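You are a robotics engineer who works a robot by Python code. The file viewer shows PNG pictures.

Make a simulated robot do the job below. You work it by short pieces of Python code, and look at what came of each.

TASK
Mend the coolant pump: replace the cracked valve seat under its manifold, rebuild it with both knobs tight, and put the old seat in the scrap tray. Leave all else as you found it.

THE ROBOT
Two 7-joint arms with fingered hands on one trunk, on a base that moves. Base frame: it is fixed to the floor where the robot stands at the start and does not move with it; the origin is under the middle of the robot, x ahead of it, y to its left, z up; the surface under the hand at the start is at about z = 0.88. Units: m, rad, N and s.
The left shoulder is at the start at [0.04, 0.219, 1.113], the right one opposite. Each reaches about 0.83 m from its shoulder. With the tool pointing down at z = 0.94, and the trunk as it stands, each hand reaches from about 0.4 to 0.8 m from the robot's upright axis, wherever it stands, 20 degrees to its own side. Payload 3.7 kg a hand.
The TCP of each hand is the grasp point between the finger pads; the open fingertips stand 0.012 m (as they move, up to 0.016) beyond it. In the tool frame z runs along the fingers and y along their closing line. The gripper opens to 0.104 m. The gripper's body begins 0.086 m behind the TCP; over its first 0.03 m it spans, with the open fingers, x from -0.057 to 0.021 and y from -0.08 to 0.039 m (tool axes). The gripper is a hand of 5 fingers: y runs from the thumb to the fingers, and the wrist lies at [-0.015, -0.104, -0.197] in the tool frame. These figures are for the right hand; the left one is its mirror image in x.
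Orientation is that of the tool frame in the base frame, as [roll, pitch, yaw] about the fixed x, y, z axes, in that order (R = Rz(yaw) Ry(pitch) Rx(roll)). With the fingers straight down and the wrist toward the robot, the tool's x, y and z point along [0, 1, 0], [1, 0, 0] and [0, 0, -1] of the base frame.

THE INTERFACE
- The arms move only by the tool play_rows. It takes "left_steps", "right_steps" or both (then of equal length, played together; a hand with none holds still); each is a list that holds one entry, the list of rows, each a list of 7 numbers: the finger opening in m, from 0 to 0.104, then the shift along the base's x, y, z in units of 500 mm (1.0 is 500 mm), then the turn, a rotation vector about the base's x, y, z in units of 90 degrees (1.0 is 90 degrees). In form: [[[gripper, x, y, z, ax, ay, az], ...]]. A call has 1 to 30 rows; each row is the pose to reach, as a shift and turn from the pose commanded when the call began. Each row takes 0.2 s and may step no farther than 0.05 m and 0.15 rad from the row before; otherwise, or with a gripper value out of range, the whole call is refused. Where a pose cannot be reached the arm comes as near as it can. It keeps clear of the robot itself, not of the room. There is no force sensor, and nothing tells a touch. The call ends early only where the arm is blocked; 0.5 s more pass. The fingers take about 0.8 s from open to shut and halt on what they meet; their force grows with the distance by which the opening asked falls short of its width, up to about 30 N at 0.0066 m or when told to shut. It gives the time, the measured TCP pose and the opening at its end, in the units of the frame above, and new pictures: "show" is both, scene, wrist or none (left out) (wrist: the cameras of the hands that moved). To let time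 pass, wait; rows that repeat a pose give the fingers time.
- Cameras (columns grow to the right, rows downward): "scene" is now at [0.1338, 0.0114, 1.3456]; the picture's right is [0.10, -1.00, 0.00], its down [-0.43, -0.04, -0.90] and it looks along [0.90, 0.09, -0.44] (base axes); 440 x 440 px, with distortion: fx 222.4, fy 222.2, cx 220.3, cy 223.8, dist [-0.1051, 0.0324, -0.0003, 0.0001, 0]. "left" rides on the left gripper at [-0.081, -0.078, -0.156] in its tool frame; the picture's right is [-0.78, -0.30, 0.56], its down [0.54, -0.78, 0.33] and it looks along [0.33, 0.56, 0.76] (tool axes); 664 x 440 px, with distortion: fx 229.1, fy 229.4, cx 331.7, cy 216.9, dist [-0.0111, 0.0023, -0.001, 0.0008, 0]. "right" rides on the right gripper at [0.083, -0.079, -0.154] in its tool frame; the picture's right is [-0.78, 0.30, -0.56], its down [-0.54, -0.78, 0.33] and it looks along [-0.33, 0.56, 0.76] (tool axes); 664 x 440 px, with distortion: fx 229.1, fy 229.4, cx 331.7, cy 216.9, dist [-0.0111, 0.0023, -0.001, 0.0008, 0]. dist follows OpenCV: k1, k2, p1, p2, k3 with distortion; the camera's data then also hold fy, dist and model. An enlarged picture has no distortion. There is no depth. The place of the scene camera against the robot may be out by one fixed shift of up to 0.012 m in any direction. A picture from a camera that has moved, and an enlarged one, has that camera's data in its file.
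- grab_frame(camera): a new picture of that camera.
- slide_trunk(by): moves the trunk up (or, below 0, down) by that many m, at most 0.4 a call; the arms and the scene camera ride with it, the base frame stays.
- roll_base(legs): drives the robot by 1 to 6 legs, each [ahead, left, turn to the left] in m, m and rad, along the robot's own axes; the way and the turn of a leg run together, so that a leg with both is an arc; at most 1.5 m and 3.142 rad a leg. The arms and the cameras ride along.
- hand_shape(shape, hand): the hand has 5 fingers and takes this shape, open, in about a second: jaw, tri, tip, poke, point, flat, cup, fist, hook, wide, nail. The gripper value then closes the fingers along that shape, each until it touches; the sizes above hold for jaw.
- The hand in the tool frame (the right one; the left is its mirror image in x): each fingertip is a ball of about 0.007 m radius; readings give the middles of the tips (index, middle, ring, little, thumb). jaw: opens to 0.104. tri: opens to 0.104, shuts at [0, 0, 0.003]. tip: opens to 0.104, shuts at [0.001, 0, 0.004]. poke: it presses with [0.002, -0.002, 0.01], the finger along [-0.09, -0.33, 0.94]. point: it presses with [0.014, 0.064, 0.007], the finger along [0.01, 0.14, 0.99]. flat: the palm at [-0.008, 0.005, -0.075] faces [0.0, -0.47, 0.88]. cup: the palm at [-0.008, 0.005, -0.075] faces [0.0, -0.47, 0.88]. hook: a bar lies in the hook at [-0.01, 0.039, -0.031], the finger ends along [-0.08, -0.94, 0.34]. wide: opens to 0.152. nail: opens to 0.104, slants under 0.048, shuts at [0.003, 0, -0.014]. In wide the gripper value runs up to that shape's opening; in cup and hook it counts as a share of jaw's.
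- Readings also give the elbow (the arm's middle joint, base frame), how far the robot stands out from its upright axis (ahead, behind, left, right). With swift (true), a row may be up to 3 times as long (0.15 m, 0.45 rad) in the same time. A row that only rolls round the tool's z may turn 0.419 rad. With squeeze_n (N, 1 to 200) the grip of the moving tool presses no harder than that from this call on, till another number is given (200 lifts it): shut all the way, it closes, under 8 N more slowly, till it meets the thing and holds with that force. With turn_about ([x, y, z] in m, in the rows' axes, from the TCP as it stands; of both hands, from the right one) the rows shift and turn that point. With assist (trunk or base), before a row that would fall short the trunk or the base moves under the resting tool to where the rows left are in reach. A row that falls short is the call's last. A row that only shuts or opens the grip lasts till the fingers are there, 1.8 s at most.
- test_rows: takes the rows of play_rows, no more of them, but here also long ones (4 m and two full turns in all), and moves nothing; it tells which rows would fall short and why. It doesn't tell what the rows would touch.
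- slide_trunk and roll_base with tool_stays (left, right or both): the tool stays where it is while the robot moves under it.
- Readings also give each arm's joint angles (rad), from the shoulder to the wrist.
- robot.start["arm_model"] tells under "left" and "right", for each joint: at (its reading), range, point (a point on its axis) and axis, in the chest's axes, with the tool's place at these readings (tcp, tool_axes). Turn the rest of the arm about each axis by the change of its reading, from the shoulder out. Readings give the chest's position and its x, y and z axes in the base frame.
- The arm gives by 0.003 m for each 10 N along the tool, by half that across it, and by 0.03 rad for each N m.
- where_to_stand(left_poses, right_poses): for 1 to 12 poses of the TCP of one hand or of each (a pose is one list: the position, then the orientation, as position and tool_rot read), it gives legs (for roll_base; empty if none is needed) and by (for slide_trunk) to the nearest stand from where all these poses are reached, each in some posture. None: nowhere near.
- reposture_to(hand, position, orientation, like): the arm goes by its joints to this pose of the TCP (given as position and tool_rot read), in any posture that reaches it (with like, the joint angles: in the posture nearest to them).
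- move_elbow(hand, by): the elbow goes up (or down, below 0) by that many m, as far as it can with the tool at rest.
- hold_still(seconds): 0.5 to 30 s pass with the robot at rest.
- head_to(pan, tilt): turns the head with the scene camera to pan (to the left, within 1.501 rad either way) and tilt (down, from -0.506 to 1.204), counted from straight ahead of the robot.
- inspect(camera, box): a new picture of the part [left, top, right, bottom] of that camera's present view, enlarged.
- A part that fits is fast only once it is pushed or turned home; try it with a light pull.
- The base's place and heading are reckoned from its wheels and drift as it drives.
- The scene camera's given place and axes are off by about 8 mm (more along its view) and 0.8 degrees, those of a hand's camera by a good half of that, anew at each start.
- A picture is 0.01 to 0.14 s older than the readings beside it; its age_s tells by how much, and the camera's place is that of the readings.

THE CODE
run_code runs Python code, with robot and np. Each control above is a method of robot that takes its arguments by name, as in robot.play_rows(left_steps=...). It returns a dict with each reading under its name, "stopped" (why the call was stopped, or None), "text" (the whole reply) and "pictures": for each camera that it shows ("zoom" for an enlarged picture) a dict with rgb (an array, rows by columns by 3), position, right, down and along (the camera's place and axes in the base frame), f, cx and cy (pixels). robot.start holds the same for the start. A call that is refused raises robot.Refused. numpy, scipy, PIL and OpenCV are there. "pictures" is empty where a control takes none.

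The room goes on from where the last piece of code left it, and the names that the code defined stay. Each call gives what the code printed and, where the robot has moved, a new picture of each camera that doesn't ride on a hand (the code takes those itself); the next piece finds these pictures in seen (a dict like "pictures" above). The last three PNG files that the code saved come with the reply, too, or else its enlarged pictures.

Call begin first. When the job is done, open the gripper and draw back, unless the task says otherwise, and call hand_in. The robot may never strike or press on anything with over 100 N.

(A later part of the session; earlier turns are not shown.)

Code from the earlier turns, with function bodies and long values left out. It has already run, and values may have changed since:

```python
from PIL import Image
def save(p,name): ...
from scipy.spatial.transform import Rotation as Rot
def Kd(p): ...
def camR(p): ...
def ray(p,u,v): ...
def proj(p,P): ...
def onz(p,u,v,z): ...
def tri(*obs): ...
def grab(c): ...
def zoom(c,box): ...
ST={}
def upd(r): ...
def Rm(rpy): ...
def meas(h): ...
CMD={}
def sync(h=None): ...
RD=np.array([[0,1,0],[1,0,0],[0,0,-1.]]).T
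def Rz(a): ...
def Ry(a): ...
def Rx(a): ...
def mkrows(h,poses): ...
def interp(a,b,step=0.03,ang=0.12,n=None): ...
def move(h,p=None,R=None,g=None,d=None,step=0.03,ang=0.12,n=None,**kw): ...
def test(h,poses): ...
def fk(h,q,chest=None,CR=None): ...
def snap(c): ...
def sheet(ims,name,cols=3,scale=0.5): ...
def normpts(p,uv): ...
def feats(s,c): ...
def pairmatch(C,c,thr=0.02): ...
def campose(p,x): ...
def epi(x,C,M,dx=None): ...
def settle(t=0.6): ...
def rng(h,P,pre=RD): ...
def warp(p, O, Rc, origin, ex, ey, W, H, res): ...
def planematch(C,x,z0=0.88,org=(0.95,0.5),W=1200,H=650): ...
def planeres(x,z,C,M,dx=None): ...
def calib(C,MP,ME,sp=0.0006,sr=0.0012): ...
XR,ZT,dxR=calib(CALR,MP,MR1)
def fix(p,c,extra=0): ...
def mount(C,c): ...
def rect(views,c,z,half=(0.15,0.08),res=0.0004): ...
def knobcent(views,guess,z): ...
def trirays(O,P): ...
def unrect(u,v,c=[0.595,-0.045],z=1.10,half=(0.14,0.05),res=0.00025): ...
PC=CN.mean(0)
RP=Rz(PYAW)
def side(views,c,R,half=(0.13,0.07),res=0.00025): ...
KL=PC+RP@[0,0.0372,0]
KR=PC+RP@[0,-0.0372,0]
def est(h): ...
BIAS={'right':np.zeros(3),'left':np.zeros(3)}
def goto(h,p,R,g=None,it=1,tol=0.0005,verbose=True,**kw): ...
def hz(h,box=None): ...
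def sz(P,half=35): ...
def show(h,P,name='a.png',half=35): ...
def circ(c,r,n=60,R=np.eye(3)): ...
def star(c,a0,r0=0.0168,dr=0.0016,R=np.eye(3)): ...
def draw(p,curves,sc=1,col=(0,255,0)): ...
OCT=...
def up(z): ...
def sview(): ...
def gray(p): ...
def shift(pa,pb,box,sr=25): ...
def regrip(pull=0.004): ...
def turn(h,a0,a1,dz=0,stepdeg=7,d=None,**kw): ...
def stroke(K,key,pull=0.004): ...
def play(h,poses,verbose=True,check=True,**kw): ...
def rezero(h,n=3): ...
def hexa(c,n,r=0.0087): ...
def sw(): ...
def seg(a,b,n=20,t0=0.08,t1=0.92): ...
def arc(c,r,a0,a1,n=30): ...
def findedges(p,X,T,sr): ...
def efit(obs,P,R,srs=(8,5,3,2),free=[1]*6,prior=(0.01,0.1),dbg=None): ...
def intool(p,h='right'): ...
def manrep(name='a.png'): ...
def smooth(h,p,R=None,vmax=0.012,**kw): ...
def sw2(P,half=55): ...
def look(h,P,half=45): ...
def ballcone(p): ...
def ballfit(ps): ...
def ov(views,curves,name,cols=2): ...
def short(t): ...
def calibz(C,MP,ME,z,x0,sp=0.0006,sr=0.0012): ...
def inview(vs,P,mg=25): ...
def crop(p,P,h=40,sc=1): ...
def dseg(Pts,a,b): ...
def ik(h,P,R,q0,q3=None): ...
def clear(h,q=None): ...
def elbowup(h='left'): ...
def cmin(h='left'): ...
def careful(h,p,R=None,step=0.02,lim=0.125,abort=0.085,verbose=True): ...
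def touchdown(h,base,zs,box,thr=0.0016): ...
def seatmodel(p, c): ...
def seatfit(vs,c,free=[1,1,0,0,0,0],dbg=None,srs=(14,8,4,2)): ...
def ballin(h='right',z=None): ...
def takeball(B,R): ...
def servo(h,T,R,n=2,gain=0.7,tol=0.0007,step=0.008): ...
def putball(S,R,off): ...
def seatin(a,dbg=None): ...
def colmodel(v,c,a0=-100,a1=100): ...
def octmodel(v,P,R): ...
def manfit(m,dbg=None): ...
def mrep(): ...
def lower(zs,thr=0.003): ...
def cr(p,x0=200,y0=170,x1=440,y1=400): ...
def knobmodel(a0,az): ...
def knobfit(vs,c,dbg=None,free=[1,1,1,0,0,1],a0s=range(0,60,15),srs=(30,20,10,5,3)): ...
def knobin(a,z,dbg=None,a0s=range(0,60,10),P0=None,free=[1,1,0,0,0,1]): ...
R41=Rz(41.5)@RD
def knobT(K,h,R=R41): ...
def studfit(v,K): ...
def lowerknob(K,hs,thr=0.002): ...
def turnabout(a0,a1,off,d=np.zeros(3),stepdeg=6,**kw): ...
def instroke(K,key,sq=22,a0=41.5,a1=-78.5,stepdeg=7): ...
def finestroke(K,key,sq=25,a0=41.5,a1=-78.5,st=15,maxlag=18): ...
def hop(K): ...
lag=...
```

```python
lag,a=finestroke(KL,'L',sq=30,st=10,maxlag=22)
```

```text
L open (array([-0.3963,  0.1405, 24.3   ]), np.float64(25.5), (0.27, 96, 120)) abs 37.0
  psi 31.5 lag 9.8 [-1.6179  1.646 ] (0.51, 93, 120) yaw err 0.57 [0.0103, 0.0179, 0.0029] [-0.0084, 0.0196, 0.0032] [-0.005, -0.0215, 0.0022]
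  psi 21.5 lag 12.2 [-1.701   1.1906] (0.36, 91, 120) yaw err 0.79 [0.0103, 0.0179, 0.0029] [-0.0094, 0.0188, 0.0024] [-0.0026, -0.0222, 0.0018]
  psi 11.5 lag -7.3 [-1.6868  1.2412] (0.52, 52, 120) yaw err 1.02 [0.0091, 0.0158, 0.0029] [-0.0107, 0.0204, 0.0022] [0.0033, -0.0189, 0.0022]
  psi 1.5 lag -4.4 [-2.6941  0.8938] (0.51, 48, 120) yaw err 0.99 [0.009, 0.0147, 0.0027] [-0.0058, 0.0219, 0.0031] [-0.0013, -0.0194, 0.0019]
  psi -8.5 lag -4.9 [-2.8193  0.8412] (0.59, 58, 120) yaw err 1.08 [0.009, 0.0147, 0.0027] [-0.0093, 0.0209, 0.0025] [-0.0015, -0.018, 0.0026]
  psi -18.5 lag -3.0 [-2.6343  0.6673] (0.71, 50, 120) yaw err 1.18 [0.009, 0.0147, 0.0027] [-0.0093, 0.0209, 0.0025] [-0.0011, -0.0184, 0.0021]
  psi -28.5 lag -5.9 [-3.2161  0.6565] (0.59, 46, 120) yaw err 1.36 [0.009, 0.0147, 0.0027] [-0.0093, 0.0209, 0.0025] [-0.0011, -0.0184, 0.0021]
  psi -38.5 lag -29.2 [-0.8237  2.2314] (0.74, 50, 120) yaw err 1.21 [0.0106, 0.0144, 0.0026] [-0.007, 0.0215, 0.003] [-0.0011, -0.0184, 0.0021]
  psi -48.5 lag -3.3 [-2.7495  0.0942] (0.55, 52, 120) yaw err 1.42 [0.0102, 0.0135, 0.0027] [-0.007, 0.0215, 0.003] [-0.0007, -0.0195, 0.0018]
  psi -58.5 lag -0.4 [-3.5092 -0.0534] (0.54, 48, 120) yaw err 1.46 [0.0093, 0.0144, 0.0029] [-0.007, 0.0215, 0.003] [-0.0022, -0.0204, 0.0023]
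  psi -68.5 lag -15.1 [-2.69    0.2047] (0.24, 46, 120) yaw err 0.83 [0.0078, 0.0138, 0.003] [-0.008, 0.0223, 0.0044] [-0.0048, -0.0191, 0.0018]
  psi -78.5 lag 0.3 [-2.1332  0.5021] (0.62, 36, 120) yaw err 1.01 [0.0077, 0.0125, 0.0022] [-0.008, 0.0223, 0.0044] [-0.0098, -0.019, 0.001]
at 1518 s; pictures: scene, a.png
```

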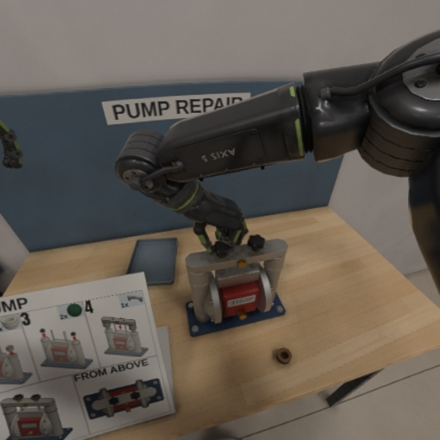

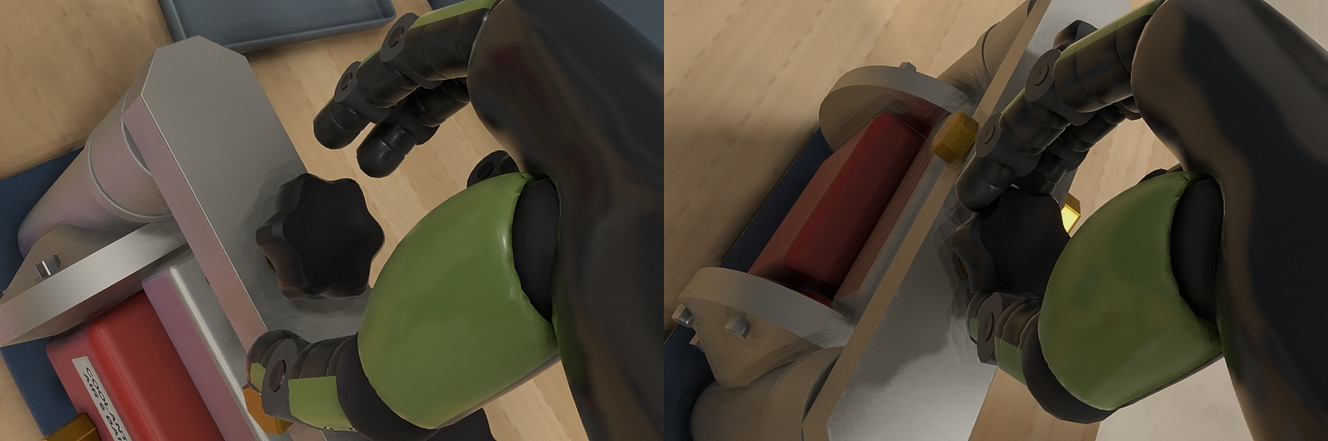

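```python
print((est('right')[0]-KL)*1e3,ST['robot x, y, heading'])
move('right',g=0.056,verbose=False);settle(0.8)
print((est('right')[0]-KL)*1e3,ST['robot x, y, heading'],ST['right_fingertips'])
h=hz('right');k=knobin(h,0.0243);print(k,'abs',round((k[1]-78.5+30)%60,1))
cv=[OCT@RP.T+PC,star(KL+up(0.027),(k[1]-78.5+30)%60),star(KL+up(0.014),(k[1]-78.5+30)%60)]
sheet([draw(h,cv),sview()['rgb']],'a.png',cols=2,scale=1)
```

```text
[ 9.369   3.9332 23.7185] [0.1403, 0.0187, 0.006]
[-1.1465 -1.6411 23.7827] [0.1402, 0.0188, 0.006] [[0.0086, 0.0356, 0.0042], [-0.008, 0.0345, 0.0045], [-0.0248, -0.0073, -0.0554], [-0.0354, -0.009, -0.0622], [0.0005, -0.0362, 0.0029]]
(array([ 0.4833, -1.7022, 24.3   ]), np.float64(19.9), (0.26, 110, 120)) abs 31.4
at 1521 s; pictures: scene, a.png
```

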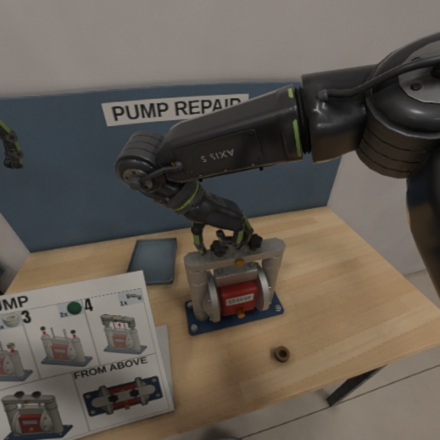

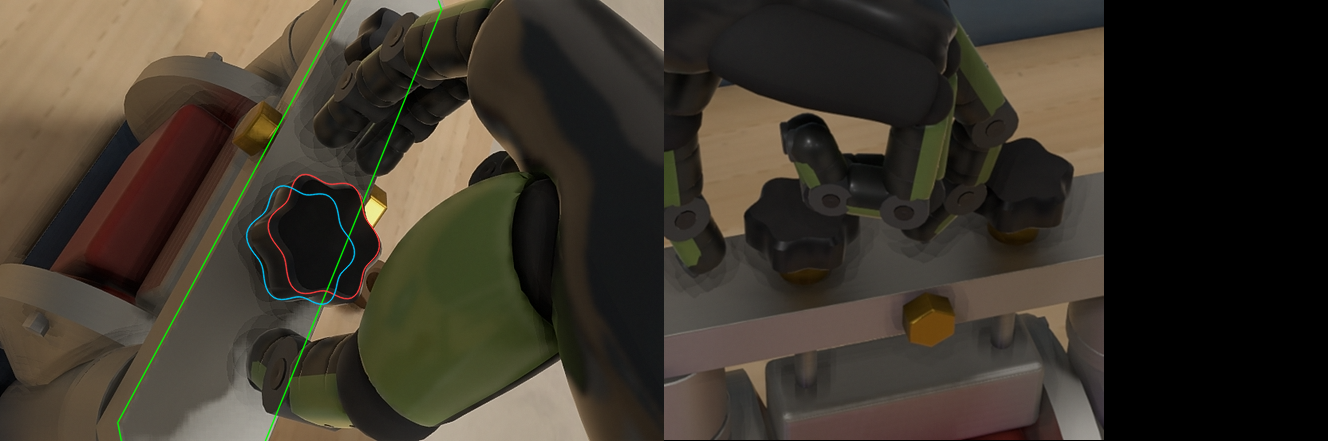

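```python
def psi(): return np.degrees(Rot.from_matrix(CMD['right'][1]@RD.T).as_rotvec()[2])
def kabs():
    settle(0.5);h=hz('right');k=knobin(h,0.0243);R=est('right')[1];y=np.degrees(Rot.from_matrix(R@RD.T).as_rotvec()[2]);return (k[1]+y+30)%60,k
def tweak(K,sq=28,da=25):
    ab,k=kabs()
    a0=ab+30
    while a0>25: a0-=60
    # thumb in a notch at the start
    turn('right',psi(),a0,stepdeg=10,d=K+up(0.0243)-BIAS['right']-CMD['right'][0],verbose=False)
    ab,k=kabs();e=est('right')[0]-(K+up(0.0243));BIAS['right']=BIAS['right']+0.6*e
    move('right',p=K+up(0.0243)-BIAS['right'],g=0.042,verbose=False)
    move('right',g=0.0,squeeze_n=sq,verbose=False)
    turn('right',a0,a0-da,stepdeg=4,verbose=False);settle(0.5)
    P,R=est('right');ye=np.degrees(Rot.from_matrix(R@CMD['right'][1].T).as_rotvec()[2]);h=hz('right')
    move('right',g=0.056,verbose=False)
    ab2,k2=kabs();d=(ab-ab2+15)%60-15
    print('abs',round(ab,1),'->',round(ab2,1),'turned',round(d,1),'of',da,'yaw err',round(ye,2),'P',(P-K)*1e3,k2[2]);save(h,'a.png');return d
d=tweak(KL,sq=28)
```

```text
abs 30.5 -> 31.0 turned -0.6 of 25 yaw err 0.38 P [-0.3876  0.8693 23.7355] (0.24, 111, 120)
at 1530 s; pictures: scene, a.png
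```

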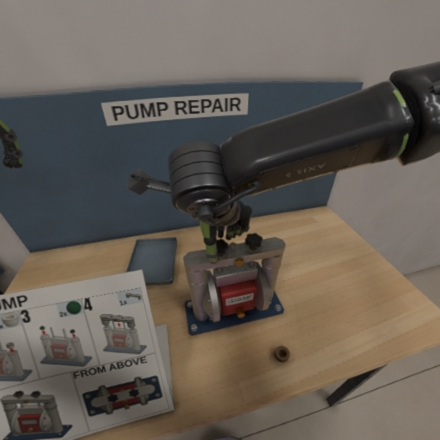

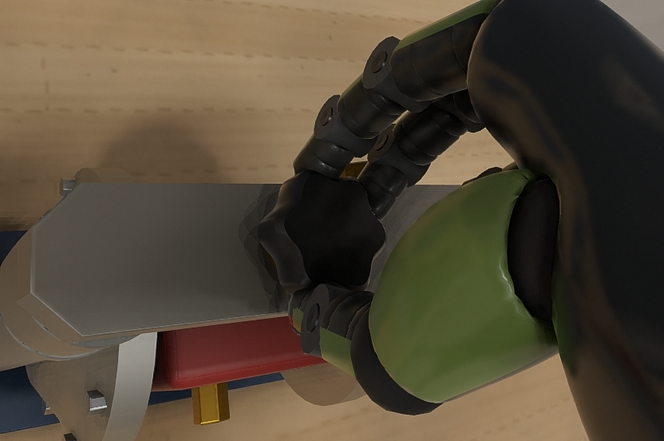

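```python
hop(KR)
def tweak(K,sq=30,da=45,st=9):
    ab,k=kabs();a0=ab+30
    while a0>35: a0-=60
    turn('right',psi(),a0,stepdeg=10,d=K+up(0.0243)-BIAS['right']-CMD['right'][0],verbose=False)
    ab,k=kabs();e=est('right')[0]-(K+up(0.0243));BIAS['right']=BIAS['right']+0.6*e
    move('right',p=K+up(0.0243)-BIAS['right'],g=0.042,verbose=False)
    move('right',g=0.0,squeeze_n=sq,verbose=False);t=0;log=[]
    while t<da-0.1:
        turn('right',0,-st,stepdeg=4.5,verbose=False);t+=st;settle(0.5)
        P,R=est('right');ye=np.degrees(Rot.from_matrix(R@CMD['right'][1].T).as_rotvec()[2]);dd=np.linalg.norm((P-K)[:2])*1e3;log.append((round(float(ye),2),round(float(dd),1)))
        if dd>4.5: break
    h=hz('right')
    move('right',g=0.056,verbose=False)
    ab2,k2=kabs();d=(ab-ab2+10)%60-10
    print('abs',round(ab,1),'->',round(ab2,1),'turned',round(d,1),'of',t,log,k2[2]);save(h,'a.png');return d
for i in range(3):
    d=tweak(KR)
    if d<4: break
```

```text
servo err [-0.4827 -0.5566 -0.6687] bias [-3.263   0.1466  1.6259]
abs 34.2 -> 16.7 turned 17.4 of 45 [(-0.02, 1.3), (0.29, 2.2), (0.48, 1.7), (0.74, 0.9), (1.04, 0.2)] (0.3, 101, 120)
abs 15.4 -> 1.1 turned 14.3 of 45 [(-0.12, 1.4), (0.05, 0.2), (0.89, 0.2), (0.8, 0.2), (0.96, 0.6)] (0.28, 99, 120)
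abs 59.7 -> 52.0 turned 7.7 of 45 [(0.24, 0.5), (0.32, 0.4), (0.81, 1.0), (1.05, 0.6), (0.81, 0.5)] (0.4, 98, 120)
at 1577 s; pictures: scene, a.png
```

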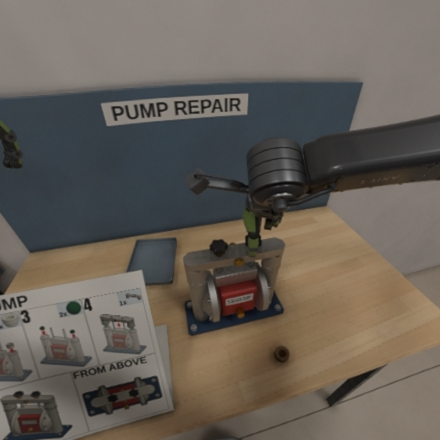

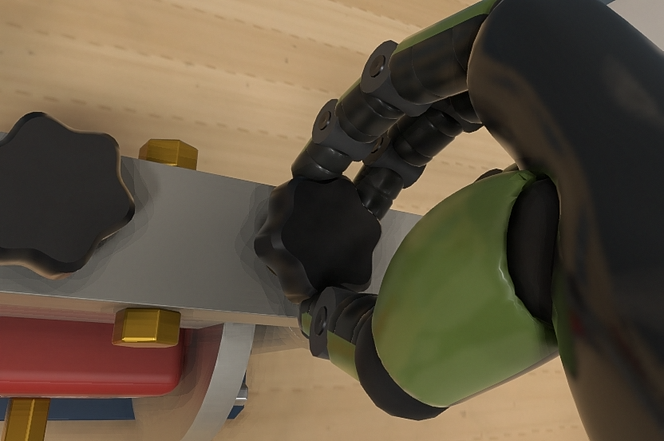

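```python
for i in range(4):
    d=tweak(KR)
    if d<3: break
hop(KL)
d=tweak(KL)
```

```text
abs 52.2 -> 44.0 turned 8.1 of 45 [(0.09, 0.7), (0.51, 1.7), (0.86, 1.3), (1.14, 0.1), (1.33, 0.6)] (0.32, 106, 120)
abs 42.8 -> 40.0 turned 2.9 of 45 [(-0.2, 1.4), (0.44, 1.3), (0.84, 0.7), (1.26, 0.5), (1.0, 0.3)] (0.37, 95, 120)
servo err [-0.5309  0.2542 -0.2644] bias [-3.8061 -1.3445  2.4282]
abs 30.7 -> 30.8 turned -0.1 of 45 [(0.36, 2.7), (0.56, 0.9), (0.52, 0.8), (1.08, 1.0), (1.31, 1.1)] (0.33, 97, 120)
at 1627 s; pictures: scene, a.png
```

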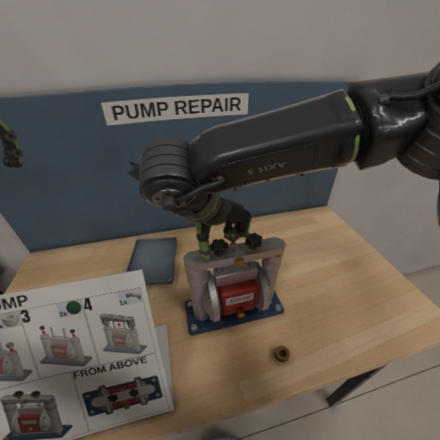

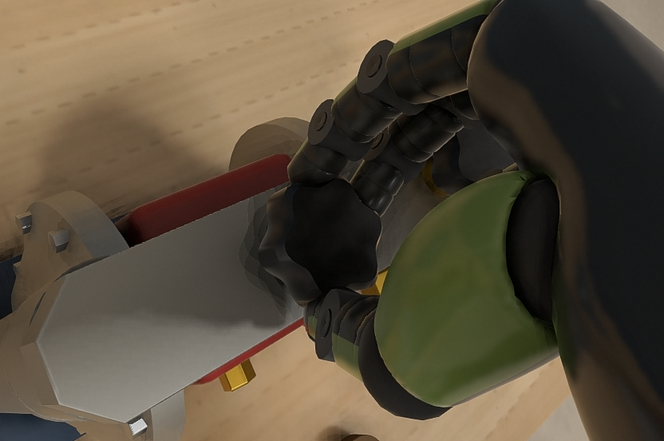

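```python
move('right',d=up(0.06),step=0.012,verbose=False)
smooth('right',[0.62,-0.36,1.2],RD,vmax=0.035,verbose=False);settle(0.5)
save(sw(),'a.png')
q0=np.array([1.82,0.67,-2.5,1.28,1.67,-1.46,2.6]);res=[]
for P in ([0.635,0.44,0.906],[0.64,0.425,0.906]):
  for ps in (100,120,135,150):
    for tl in (0,15):
      R=Ry(tl)@Rz(ps)@RD;o=[]
      for q3 in(-2.5,-2.3):
        q,e=ik('left',np.array(P),R,q0,q3);o.append((round(float(e),3),clear('left',q)['card']))
      print(P,ps,tl,np.round(q,2),o)
q0=np.array([1.79,0.78,-2.5,1.,2.19,-1.1,-0.02])
for ps in(-30,0,30,60):
  for tl in(30,40,50):
      R=Ry(tl)@Rz(ps)@RD;o=[]
      for q3 in(-2.5,-2.3):
        q,e=ik('left',np.array([0.635,0.44,0.906]),R,q0,q3);o.append((round(float(e),3),clear('left',q)['card']))
      print(ps,tl,np.round(q,2),o)
```

```text
[0.635, 0.44, 0.906] 100 0 [ 1.77  0.77 -2.3   1.44  1.35 -1.48  2.45] [(0.0, [0.142, 0.062, 0.15, 0.167]), (0.0, [0.123, 0.049, 0.15, 0.167])]
[0.635, 0.44, 0.906] 100 15 [ 1.69  0.61 -2.3   1.14  1.53 -1.62  2.15] [(0.0, [0.116, 0.071, 0.2, 0.204]), (0.0, [0.099, 0.058, 0.2, 0.204])]
[0.635, 0.44, 0.906] 120 0 [ 1.73  0.68 -2.3   1.24  1.57 -1.57  2.61] [(0.0, [0.128, 0.072, 0.185, 0.189]), (0.0, [0.11, 0.059, 0.185, 0.189])]
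[0.635, 0.44, 0.906] 120 15 [ 1.6   0.5  -2.3   0.86  1.68 -1.76  2.29] [(0.0, [0.085, 0.062, 0.225, 0.229]), (0.0, [0.073, 0.05, 0.225, 0.229])]
[0.635, 0.44, 0.906] 135 0 [ 1.69  0.62 -2.3   1.06  1.73 -1.64  2.71] [(0.0, [0.114, 0.074, 0.205, 0.206]), (0.0, [0.098, 0.061, 0.205, 0.206])]
[0.635, 0.44, 0.906] 135 15 [ 1.51  0.4  -2.3   0.55  1.78 -1.88  2.35] [(0.0, [0.051, 0.039, 0.232, 0.247]), (0.0, [0.044, 0.031, 0.232, 0.247])]
[0.635, 0.44, 0.906] 150 0 [ 1.64  0.57 -2.3   0.88  1.88 -1.71  2.81] [(0.0, [0.097, 0.069, 0.218, 0.22]), (0.0, [0.085, 0.058, 0.218, 0.22])]
[0.635, 0.44, 0.906] 150 15 [ 1.37  0.26 -2.3   0.13  1.84 -2.01  2.35] [(0.067, [0.018, 0.007, 0.232, 0.254]), (0.067, [0.018, 0.007, 0.232, 0.254])]
[0.64, 0.425, 0.906] 100 0 [ 1.76  0.73 -2.3   1.43  1.37 -1.49  2.47] [(0.0, [0.141, 0.065, 0.152, 0.17]), (0.0, [0.12, 0.052, 0.152, 0.17])]
[0.64, 0.425, 0.906] 100 15 [ 1.69  0.58 -2.3   1.13  1.55 -1.63  2.16] [(0.0, [0.114, 0.073, 0.202, 0.206]), (0.0, [0.097, 0.06, 0.202, 0.206])]
[0.64, 0.425, 0.906] 120 0 [ 1.72  0.64 -2.3   1.22  1.59 -1.58  2.62] [(0.0, [0.126, 0.075, 0.187, 0.192]), (0.0, [0.108, 0.061, 0.187, 0.192])]
[0.64, 0.425, 0.906] 120 15 [ 1.6   0.46 -2.3   0.83  1.7  -1.77  2.3 ] [(0.0, [0.083, 0.062, 0.228, 0.231]), (0.0, [0.07, 0.05, 0.228, 0.231])]
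[0.64, 0.425, 0.906] 135 0 [ 1.68  0.58 -2.3   1.05  1.75 -1.65  2.73] [(0.0, [0.112, 0.075, 0.207, 0.208]), (0.0, [0.096, 0.063, 0.207, 0.208])]
[0.64, 0.425, 0.906] 135 15 [ 1.5   0.36 -2.3   0.52  1.79 -1.9   2.36] [(0.0, [0.047, 0.036, 0.234, 0.249]), (0.0, [0.04, 0.029, 0.234, 0.249])]
[0.64, 0.425, 0.906] 150 0 [ 1.64  0.54 -2.3   0.87  1.9  -1.72  2.83] [(0.0, [0.095, 0.07, 0.22, 0.223]), (0.0, [0.083, 0.059, 0.22, 0.223])]
[0.64, 0.425, 0.906] 150 15 [ 1.39  0.25 -2.3   0.17  1.86 -2.01  2.4 ] [(0.078, [0.019, 0.007, 0.233, 0.255]), (0.079, [0.018, 0.001, 0.234, 0.255])]
-30 30 [ 1.7   0.86 -2.3   0.94  2.39 -1.12 -0.65] [(0.0, [0.124, 0.06, 0.194, 0.144]), (0.0, [0.117, 0.049, 0.194, 0.144])]
-30 40 [ 1.57  0.69 -2.3   0.6   2.48 -1.38 -0.71] [(0.0, [0.081, 0.048, 0.231, 0.176]), (0.0, [0.076, 0.041, 0.231, 0.176])]
-30 50 [ 1.4   0.48 -2.3   0.13  2.53 -1.67 -0.8 ] [(0.115, [0.031, 0.005, 0.25, 0.194]), (0.115, [0.031, 0.005, 0.25, 0.194])]
0 30 [ 1.79  0.92 -2.3   1.23  1.89 -0.99  0.19] [(0.0, [0.15, 0.066, 0.167, 0.167]), (0.0, [0.139, 0.055, 0.167, 0.167])]
0 40 [ 1.72  0.78 -2.3   0.98  2.04 -1.18  0.05] [(0.0, [0.123, 0.072, 0.205, 0.197]), (0.0, [0.113, 0.061, 0.205, 0.197])]
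0 50 [ 1.59  0.61 -2.3   0.63  2.17 -1.41 -0.11] [(0.0, [0.08, 0.056, 0.243, 0.228]), (0.0, [0.073, 0.048, 0.243, 0.228])]
30 30 [ 1.8   0.85 -2.3   1.32  1.55 -1.15  0.92] [(0.0, [0.149, 0.071, 0.165, 0.184]), (0.0, [0.134, 0.059, 0.165, 0.184])]
30 40 [ 1.73  0.72 -2.3   1.08  1.72 -1.29  0.73] [(0.0, [0.126, 0.077, 0.203, 0.213]), (0.0, [0.112, 0.065, 0.203, 0.213])]
30 50 [ 1.62  0.57 -2.3   0.78  1.85 -1.45  0.52] [(0.0, [0.09, 0.066, 0.239, 0.242]), (0.0, [0.08, 0.055, 0.239, 0.242])]
60 30 [ 1.73  0.69 -2.3   1.21  1.49 -1.42  1.42] [(0.0, [0.129, 0.075, 0.189, 0.2]), (0.0, [0.112, 0.061, 0.189, 0.2])]
60 40 [ 1.65  0.57 -2.3   0.96  1.61 -1.53  1.2 ] [(0.0, [0.102, 0.07, 0.224, 0.228]), (0.0, [0.088, 0.058, 0.224, 0.228])]
60 50 [ 1.52  0.42 -2.3   0.6   1.68 -1.66  0.94] [(0.0, [0.057, 0.044, 0.255, 0.256]), (0.0, [0.049, 0.036, 0.255, 0.256])]
at 1633 s; pictures: scene, a.png
```

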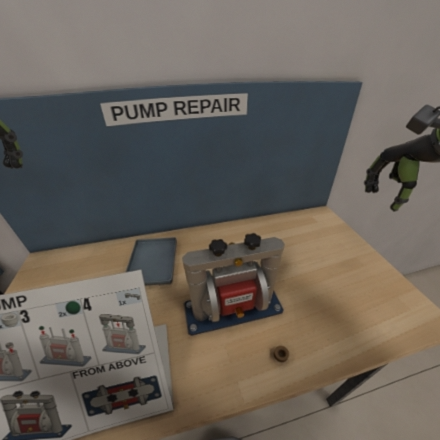

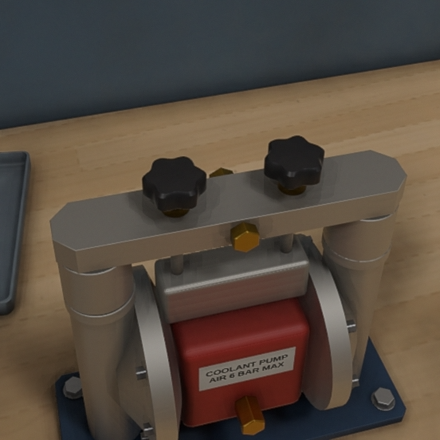

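```python
ch0=list(ST['chest position'])
for dx,dy in((0,0),(-0.015,0.10),(-0.025,0.17),(0.0,0.10),(0.03,0.0)):
    ST['chest position']=[ch0[0]+dx,ch0[1]+dy,1.233]
    for nm,R,q0 in(('yaw120',Rz(120)@RD,[1.82,0.67,-2.5,1.28,1.67,-1.46,2.6]),('y30t35',Ry(35)@Rz(30)@RD,[1.8,0.8,-2.5,1.1,1.7,-1.2,0.8]),('y0t35',Ry(35)@RD,[1.8,0.8,-2.5,1.1,2,-1.1,0.1])):
        o=[]
        for q3 in(-2.5,-2.3):
            q,e=ik('left',np.array([0.638,0.435,0.906]),R,np.array(q0),q3);o.append((round(float(e),3),clear('left',q)['card']))
        print(dx,dy,nm,np.round(q,2),o)
ST['chest position']=ch0
```

```text
0 0 yaw120 [ 1.69  0.65 -2.3   1.21  1.57 -1.56  2.61] [(0.0, [0.13, 0.077, 0.187, 0.191]), (0.0, [0.113, 0.064, 0.187, 0.191])]
0 0 y30t35 [ 1.73  0.76 -2.3   1.18  1.65 -1.2   0.83] [(0.0, [0.142, 0.081, 0.186, 0.2]), (0.0, [0.127, 0.068, 0.186, 0.2])]
0 0 y0t35 [ 1.73  0.83 -2.3   1.09  1.98 -1.06  0.12] [(0.0, [0.141, 0.076, 0.188, 0.184]), (0.0, [0.129, 0.064, 0.188, 0.184])]
-0.015 0.1 yaw120 [ 1.68  0.43 -2.3   1.17  1.71 -1.59  2.75] [(0.0, [0.128, 0.086, 0.187, 0.191]), (0.0, [0.107, 0.073, 0.187, 0.191])]
-0.015 0.1 y30t35 [ 1.74  0.57 -2.3   1.22  1.7  -1.22  1.03] [(0.0, [0.143, 0.093, 0.186, 0.2]), (0.0, [0.122, 0.08, 0.186, 0.2])]
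-0.015 0.1 y0t35 [ 1.74  0.68 -2.3   1.2   1.95 -1.03  0.38] [(0.0, [0.143, 0.09, 0.188, 0.184]), (0.0, [0.125, 0.077, 0.188, 0.184])]
-0.025 0.17 yaw120 [ 1.66  0.26 -2.3   1.07  1.8  -1.62  2.8 ] [(0.0, [0.122, 0.085, 0.187, 0.191]), (0.0, [0.101, 0.075, 0.187, 0.191])]
-0.025 0.17 y30t35 [ 1.73  0.41 -2.3   1.18  1.76 -1.24  1.12] [(0.0, [0.141, 0.098, 0.186, 0.2]), (0.0, [0.119, 0.087, 0.186, 0.2])]
-0.025 0.17 y0t35 [ 1.74  0.53 -2.3   1.21  1.96 -1.01  0.51] [(0.0, [0.144, 0.097, 0.188, 0.184]), (0.0, [0.123, 0.085, 0.188, 0.184])]
0.0 0.1 yaw120 [ 1.7   0.47 -2.3   1.26  1.69 -1.59  2.8 ] [(0.0, [0.133, 0.094, 0.187, 0.191]), (0.0, [0.111, 0.081, 0.187, 0.191])]
0.0 0.1 y30t35 [ 1.76  0.61 -2.3   1.31  1.66 -1.22  1.08] [(0.0, [0.146, 0.099, 0.186, 0.2]), (0.0, [0.124, 0.086, 0.186, 0.2])]
0.0 0.1 y0t35 [ 1.76  0.72 -2.3   1.29  1.9  -1.02  0.43] [(0.0, [0.146, 0.095, 0.188, 0.184]), (0.0, [0.126, 0.081, 0.188, 0.184])]
0.03 0.0 yaw120 [ 1.73  0.74 -2.3   1.38  1.53 -1.57  2.7 ] [(0.0, [0.135, 0.088, 0.187, 0.191]), (0.0, [0.114, 0.073, 0.187, 0.191])]
0.03 0.0 y30t35 [ 1.77  0.86 -2.3   1.35  1.56 -1.21  0.92] [(0.0, [0.145, 0.089, 0.186, 0.2]), (0.0, [0.126, 0.075, 0.186, 0.2])]
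0.03 0.0 y0t35 [ 1.77  0.93 -2.3   1.27  1.88 -1.04  0.21] [(0.0, [0.144, 0.083, 0.188, 0.184]), (0.0, [0.129, 0.07, 0.188, 0.184])]
at 1633 s; pictures: none, as the robot has not moved
```

```python
smooth('right',[0.62,-0.42,1.25],Rz(-20)@RD,vmax=0.035,verbose=False)
r=upd(robot.head_to(pan=0.0,tilt=0.85))
RL=Rz(-30)@RD;OSP=np.array([0.4552,-0.1358,0.9008])
smooth('left',[0.52,0.10,1.28],RL,vmax=0.03,verbose=False)
smooth('left',[OSP[0],OSP[1],1.19],RL,vmax=0.03);print(ST['left_joint angles'],ST['left_elbow'],clear('left'))
r=upd(robot.move_elbow(hand='left',by=0.1));print(ST['left_joint angles'],ST['left_elbow'])
careful('left',OSP+up(0.07),step=0.025,lim=0.11)
settle(0.5);v=look('left',OSP,32);P,R,q=seatfit([v],OSP,srs=(20,10,4,2));print(P,q)
Image.fromarray(draw(v,[circ(P,0.0164),circ(P-up(0.0122),0.0164)])).save('a.png')
```

```text
left at [ 0.456  -0.1356  1.1881] err [ 0.0008  0.0002 -0.0019] rerr [-0.0009 -0.0036 -0.0042] gap 0.055 t 1642.4
[2.288, 0.0, -1.574, 1.861, 1.607, -1.229, 1.44] [0.4182, 0.2217, 1.4278] {'card': [0.271, 0.294, 0.283, 0.317], 'pump': [0.414, 0.348, 0.222, 0.302]}
[2.855, -0.14, -2.033, 1.861, 2.206, -0.632, 1.183] [0.2751, 0.1805, 1.518]
[ 0.455 -0.136  1.166] [-0.173, -2.046, 1.899] [0.2796, 0.1662, 1.5157] [0.319, 0.333, 0.274, 0.305] 0.208
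[ 0.455 -0.136  1.141] [-0.208, -2.058, 1.936] [0.2869, 0.1557, 1.5071] [0.319, 0.319, 0.267, 0.292] 0.194
[ 0.455 -0.136  1.117] [-0.246, -2.08, 1.965] [0.2947, 0.1488, 1.5026] [0.319, 0.305, 0.261, 0.281] 0.18
[ 0.455 -0.136  1.093] [-0.291, -2.107, 1.99] [0.3036, 0.1328, 1.4929] [0.318, 0.29, 0.253, 0.27] 0.169
[ 0.455 -0.136  1.068] [-0.063, -1.573, 2.004] [0.4871, 0.1976, 1.2952] [0.149, 0.15, 0.248, 0.262] 0.163
[ 0.455 -0.136  1.044] [-0.072, -1.63, 2.009] [0.4871, 0.1986, 1.2808] [0.134, 0.133, 0.243, 0.253] 0.158
[ 0.455 -0.136  1.02 ] [-0.086, -1.721, 2.011] [0.4844, 0.1958, 1.2822] [0.137, 0.131, 0.237, 0.245] 0.148
[ 0.455 -0.136  0.995] [-0.108, -1.806, 2.0] [0.4879, 0.1864, 1.2805] [0.136, 0.125, 0.233, 0.238] 0.134
[ 0.455 -0.136  0.971] [-0.154, -1.918, 1.993] [0.4795, 0.1753, 1.2962] [0.152, 0.133, 0.227, 0.231] 0.121
[ 0.4567 -0.1365  0.9008] (0.46, 58, 90)
at 1654 s; pictures: scene, a.png
```

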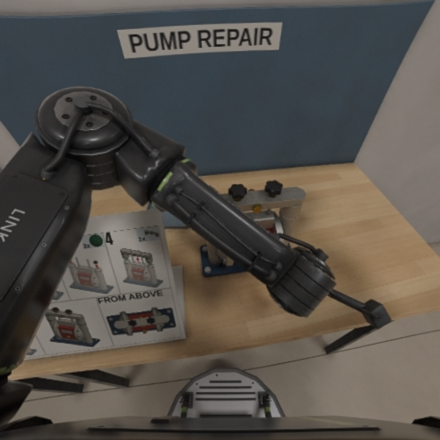

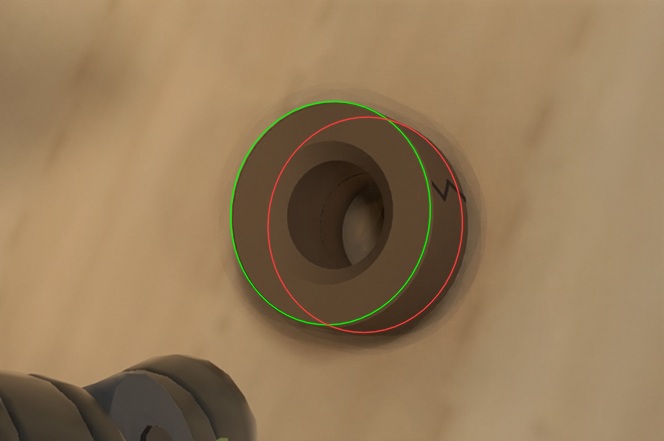

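```python
OSP=np.array([0.4560,-0.1362,0.9008])
def careful(h,p,R=None,step=0.02,lim=0.115,by=0.03,abort=0.075,verbose=True):
    c=CMD[h];path=interp(c,(np.array(p,float),c[1] if R is None else R,c[2]),step,0.1)
    for w in path:
        if cmin(h)<lim: upd(robot.move_elbow(hand=h,by=by))
        if cmin(h)<abort: raise RuntimeError('too near card %s'%clear(h))
        play(h,[w],verbose=False)
        if verbose: print(np.round(w[0],3),ST[h+'_joint angles'],ST[h+'_elbow'],clear(h)['card'][:2],min(clear(h)['pump']))
settle(0.5);e=est('left')[0]-CMD['left'][0];print(e);BIAS['left']=e*0.7
careful('left',OSP+up(0.02)-BIAS['left'],step=0.013,lim=0.12)
settle(0.5);e=est('left')[0]-CMD['left'][0];print(e);BIAS['left']=(BIAS['left']+e)/2
careful('left',OSP+up(-0.002)-BIAS['left'],step=0.011,lim=0.115)
settle(0.5);print((est('left')[0]-OSP)*1e3);a=hz('left');save(a,'a.png')
```

```text
[ 0.0009 -0.0001 -0.0013]
[ 0.455 -0.136  0.959] [1.77, -0.152, -1.929, 1.983, 0.906, -1.225, 1.836] [0.4865, 0.1734, 1.2784] [0.133, 0.117] 0.115
[ 0.455 -0.136  0.946] [1.831, -0.195, -1.998, 1.974, 0.911, -1.148, 1.911] [0.4787, 0.1634, 1.2922] [0.149, 0.129] 0.109
[ 0.455 -0.136  0.934] [1.766, -0.192, -2.011, 1.958, 0.86, -1.171, 1.902] [0.4838, 0.1618, 1.2737] [0.132, 0.113] 0.105
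[ 0.455 -0.136  0.922] [1.822, -0.239, -2.08, 1.951, 0.862, -1.103, 1.984] [0.4765, 0.1475, 1.2874] [0.146, 0.125] 0.102
[-0.0009 -0.0004 -0.0018]
[ 0.456 -0.136  0.911] [1.778, -0.236, -2.093, 1.943, 0.826, -1.115, 1.981] [0.4783, 0.1505, 1.2716] [0.132, 0.112] 0.101
[ 0.456 -0.136  0.9  ] [1.81, -0.279, -2.157, 1.923, 0.813, -1.054, 2.049] [0.4765, 0.1377, 1.2788] [0.142, 0.121] 0.096
[ 0.1186  1.3716 -4.031 ]
at 1662 s; pictures: scene, a.png
```

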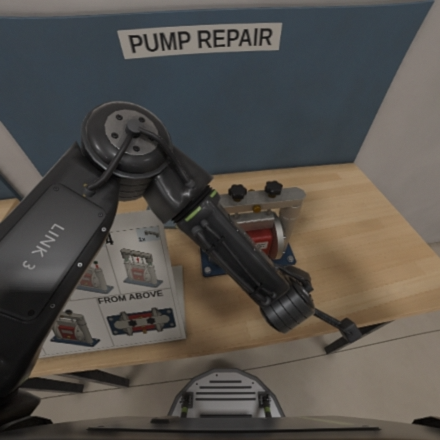

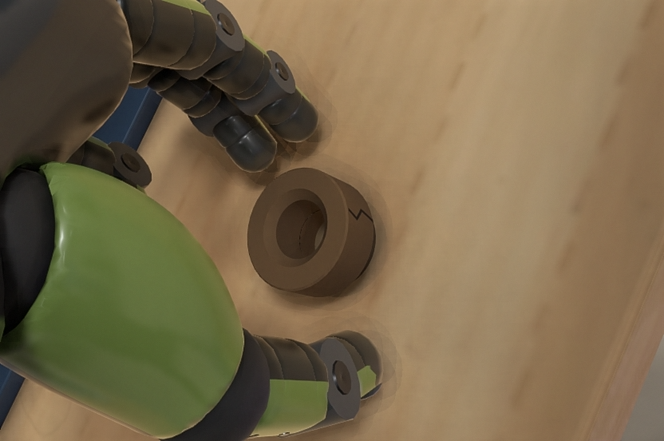

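```python
move('left',d=[0.0002,-0.0015,0.002],g=0.042,verbose=False)
move('left',g=0.0,squeeze_n=8);settle(0.5)
print(ST['left_fingertips'],(est('left')[0]-OSP)*1e3,clear('left'));ZG=est('left')[0][2]-ZT
a0=hz('left')
careful('left',CMD['left'][0]+up(0.02),step=0.007,lim=0.105,verbose=False);settle(0.5);a1=hz('left')
careful('left',OSP+up(0.29),step=0.022,lim=0.115)
a2=hz('left');sheet([a0['rgb'],a1['rgb'],a2['rgb']],'a.png',cols=2,scale=1)
```

```text
left at [ 0.4551 -0.1368  0.9001] err [-0.0013  0.0007 -0.0021] rerr [-0.0008 -0.0014 -0.0032] gap 0.0278 t 1663.6
[[-0.0081, 0.02, 0.004], [0.0088, 0.0183, 0.0034], [0.0249, -0.0065, -0.0606], [0.0361, -0.0087, -0.0661], [0.0006, -0.0219, 0.0027]] [-0.5084 -0.7212 -0.5328] {'card': [0.136, 0.115, 0.213, 0.214], 'pump': [0.242, 0.175, 0.097, 0.161]}
[ 0.456 -0.137  0.943] [1.848, -0.208, -2.021, 1.969, 0.913, -1.122, 1.932] [0.4755, 0.1602, 1.2992] [0.155, 0.133] 0.108
[ 0.456 -0.137  0.964] [1.836, -0.162, -1.943, 1.986, 0.948, -1.18, 1.859] [0.4817, 0.1718, 1.2955] [0.152, 0.132] 0.117
[ 0.456 -0.137  0.984] [1.815, -0.131, -1.866, 1.998, 0.974, -1.243, 1.798] [0.4806, 0.1799, 1.2892] [0.147, 0.132] 0.129
[ 0.456 -0.137  1.005] [1.789, -0.101, -1.785, 2.007, 0.998, -1.311, 1.733] [0.4864, 0.1878, 1.2861] [0.143, 0.132] 0.141
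[ 0.456 -0.137  1.025] [1.761, -0.082, -1.7, 2.005, 1.021, -1.381, 1.669] [0.49, 0.1954, 1.2801] [0.135, 0.131] 0.149
[ 0.456 -0.137  1.046] [1.745, -0.07, -1.609, 2.002, 1.054, -1.452, 1.611] [0.4896, 0.1974, 1.2749] [0.128, 0.128] 0.158
[ 0.456 -0.137  1.067] [1.775, -0.059, -1.56, 1.998, 1.103, -1.473, 1.585] [0.4884, 0.202, 1.2852] [0.138, 0.139] 0.16
[ 0.456 -0.137  1.087] [1.805, -0.056, -1.51, 1.983, 1.154, -1.492, 1.553] [0.485, 0.2044, 1.2961] [0.147, 0.149] 0.166
[ 0.456 -0.137  1.108] [1.881, -0.051, -1.506, 1.969, 1.225, -1.459, 1.55] [0.4788, 0.2044, 1.3212] [0.173, 0.176] 0.175
[ 0.456 -0.136  1.129] [1.972, -0.038, -1.501, 1.951, 1.311, -1.421, 1.538] [0.4703, 0.2083, 1.3461] [0.199, 0.204] 0.186
[ 0.456 -0.136  1.149] [2.065, -0.026, -1.499, 1.92, 1.401, -1.377, 1.51] [0.4571, 0.2129, 1.3729] [0.221, 0.231] 0.198
[ 0.456 -0.136  1.17 ] [2.087, -0.016, -1.463, 1.894, 1.443, -1.4, 1.471] [0.4552, 0.2146, 1.3808] [0.226, 0.239] 0.209
[ 0.456 -0.136  1.191] [2.114, -0.012, -1.421, 1.855, 1.487, -1.428, 1.428] [0.4506, 0.2148, 1.3891] [0.233, 0.248] 0.225
at 1676 s; pictures: scene, a.png
```

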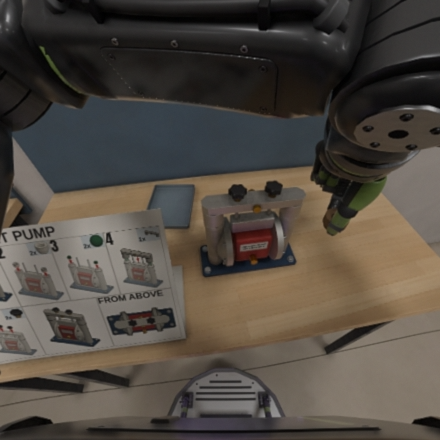

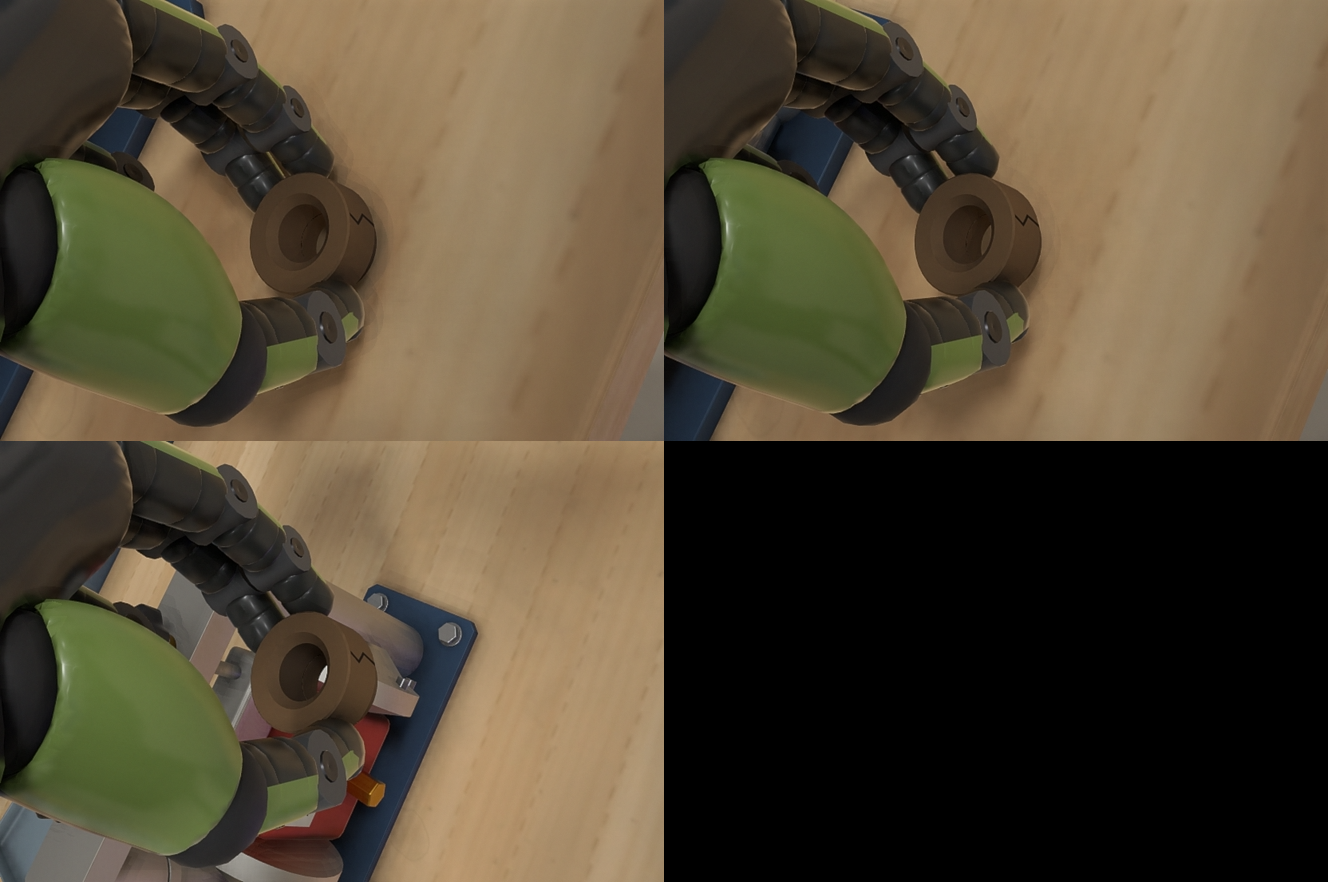

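```python
smooth('left',[0.50,-0.05,1.25],RL,vmax=0.025,verbose=False)
smooth('left',[0.66,0.22,1.26],RD,vmax=0.025);print(clear('left'))
r=upd(robot.head_to(pan=0.35,tilt=0.6))
r=upd(robot.roll_base(legs=[[-0.005,0.10,0.0]]));print(r['stopped'],r['robot x, y, heading'])
settle(0.6);sync();BIAS['left']=np.zeros(3);BIAS['right']=np.zeros(3);print(CMD['left'][0],CMD['right'][0],ST['chest position'])
TRV=[]
for p,R in [([0.68,0.36,1.25],Rz(0)),([0.68,0.40,1.24],Rz(50)),([0.66,0.42,1.23],Rz(90)),([0.64,0.45,1.20],Rz(120))]:
    smooth('left',p,R@RD,vmax=0.025,verbose=False);settle(0.6);print(ST['left_joint angles'],clear('left')['card'])
    TRV.append(look('left',np.array([0.622,0.46,0.90]),60))
sheet([v['rgb'] for v in TRV],'a.png',cols=2,scale=1)
```

```text
left at [0.6632 0.2199 1.259 ] err [ 0.0032 -0.0001 -0.001 ] rerr [ 0.002  -0.0026  0.0012] gap 0.0265 t 1682.2
{'card': [0.205, 0.208, 0.236, 0.276], 'pump': [0.448, 0.419, 0.335, 0.336]}
None [0.1345, 0.1185, 0.001]
[0.6561 0.3216 1.2582] [ 0.6107 -0.3202  1.2505] [0.1371, 0.121, 1.2219]
[2.026, 0.813, -1.475, 1.573, 1.436, -1.524, 0.752] [0.193, 0.194, 0.254, 0.281]
[2.119, 0.677, -1.686, 1.478, 1.307, -1.859, 1.51] [0.213, 0.217, 0.244, 0.279]
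[2.285, 0.49, -2.101, 1.281, 1.639, -1.983, 2.073] [0.247, 0.261, 0.229, 0.281]
[2.295, 0.421, -2.372, 1.143, 1.937, -2.019, 2.435] [0.249, 0.258, 0.208, 0.272]
at 1697 s; pictures: scene, a.png
```

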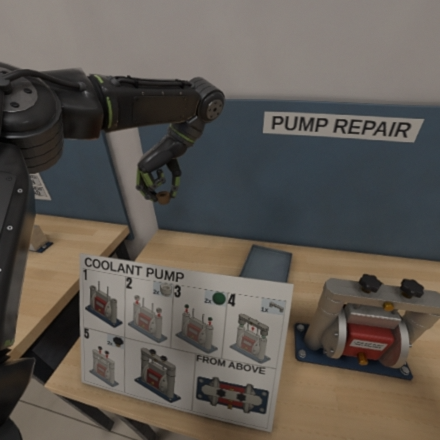

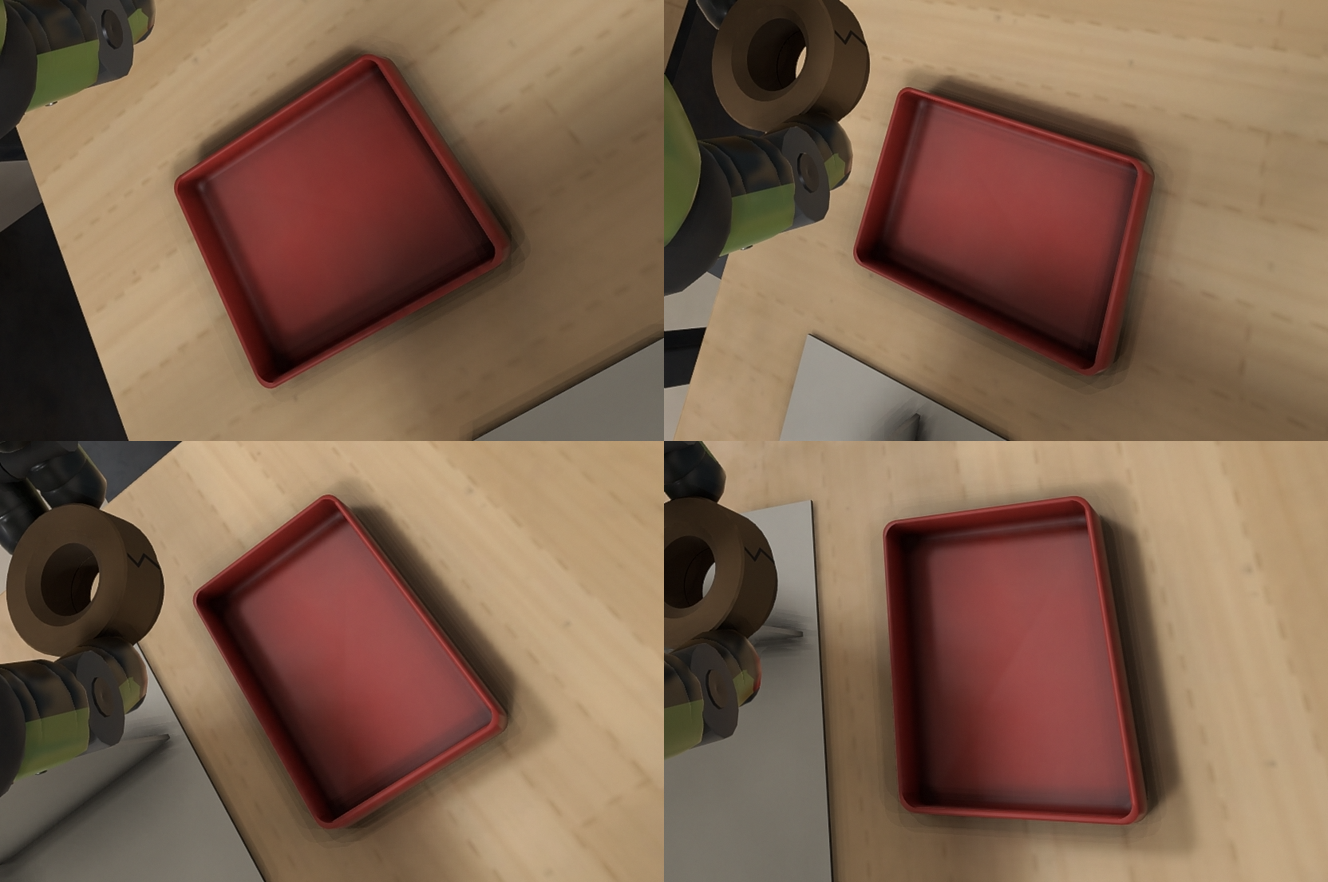

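```python
pk=[[(176,186),(370,56),(503,255),(270,386)],[(240,88),(483,165),(437,372),(191,260)],[(330,54),(503,280),(328,386),(195,158)],[(421,58),(474,379),(239,365),(222,84)]]
TC=[]
for i in range(4):
    X,e=tri(*[(TRV[k],*pk[k][i]) for k in range(4)]);print(X,e*1e3);TC.append(X)
TC=np.array(TC);print(TC.mean(0))
f=fix(grab('scene'),'left') if False else None
print('stand corner now',onz(TRV[3],811-664,501-441,0.884),onz(TRV[1],808-664,335,0.884))
q0=np.array(ST['left_joint angles'])
for ps in(105,120):
 for z in(1.10,1.0,0.95,0.906):
  o=[]
  for q3 in(-2.5,-2.3):
    q,e=ik('left',np.array([0.635,0.45,z]),Rz(ps)@RD,q0,q3);o.append((round(float(e),3),clear('left',q)['card']))
  print(ps,z,np.round(q,2),o)
```

```text
[0.6668 0.5432 0.9035] [0.0347 0.4346 0.7182 0.3204]
[0.6863 0.3967 0.9052] [2.2379 2.19   0.7599 0.1778]
[0.5811 0.3832 0.9041] [0.6191 2.1682 1.2991 1.9672]
[0.5605 0.5293 0.9021] [1.7986 1.6988 0.8844 0.8   ]
[0.6237 0.4631 0.9037]
stand corner now [0.5004 0.5502 0.884 ] [0.4977 0.5492 0.884 ]
105 1.1 [ 2.17  0.58 -2.3   1.48  1.72 -1.81  2.47] [(0.0, [0.242, 0.199, 0.146, 0.183]), (0.0, [0.22, 0.189, 0.146, 0.183])]
105 1.0 [ 1.97  0.59 -2.3   1.5   1.62 -1.67  2.59] [(0.0, [0.196, 0.133, 0.147, 0.15]), (0.0, [0.171, 0.123, 0.147, 0.15])]
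105 0.95 [ 1.86  0.58 -2.3   1.48  1.57 -1.6   2.64] [(0.0, [0.168, 0.105, 0.153, 0.156]), (0.0, [0.142, 0.094, 0.153, 0.156])]
105 0.906 [ 1.76  0.56 -2.3   1.43  1.52 -1.54  2.66] [(0.0, [0.14, 0.083, 0.16, 0.174]), (0.0, [0.115, 0.07, 0.16, 0.174])]
120 1.1 [ 2.13  0.53 -2.3   1.33  1.84 -1.89  2.63] [(0.0, [0.231, 0.203, 0.152, 0.199]), (0.0, [0.211, 0.191, 0.152, 0.199])]
120 1.0 [ 1.93  0.54 -2.3   1.36  1.76 -1.74  2.73] [(0.0, [0.186, 0.14, 0.159, 0.169]), (0.0, [0.163, 0.129, 0.159, 0.169])]
120 0.95 [ 1.83  0.53 -2.3   1.33  1.72 -1.66  2.76] [(0.0, [0.158, 0.112, 0.174, 0.175]), (0.0, [0.135, 0.1, 0.174, 0.175])]
120 0.906 [ 1.73  0.51 -2.3   1.28  1.68 -1.6   2.78] [(0.0, [0.13, 0.089, 0.186, 0.191]), (0.0, [0.107, 0.076, 0.186, 0.191])]
at 1697 s; pictures: none, as the robot has not moved
```

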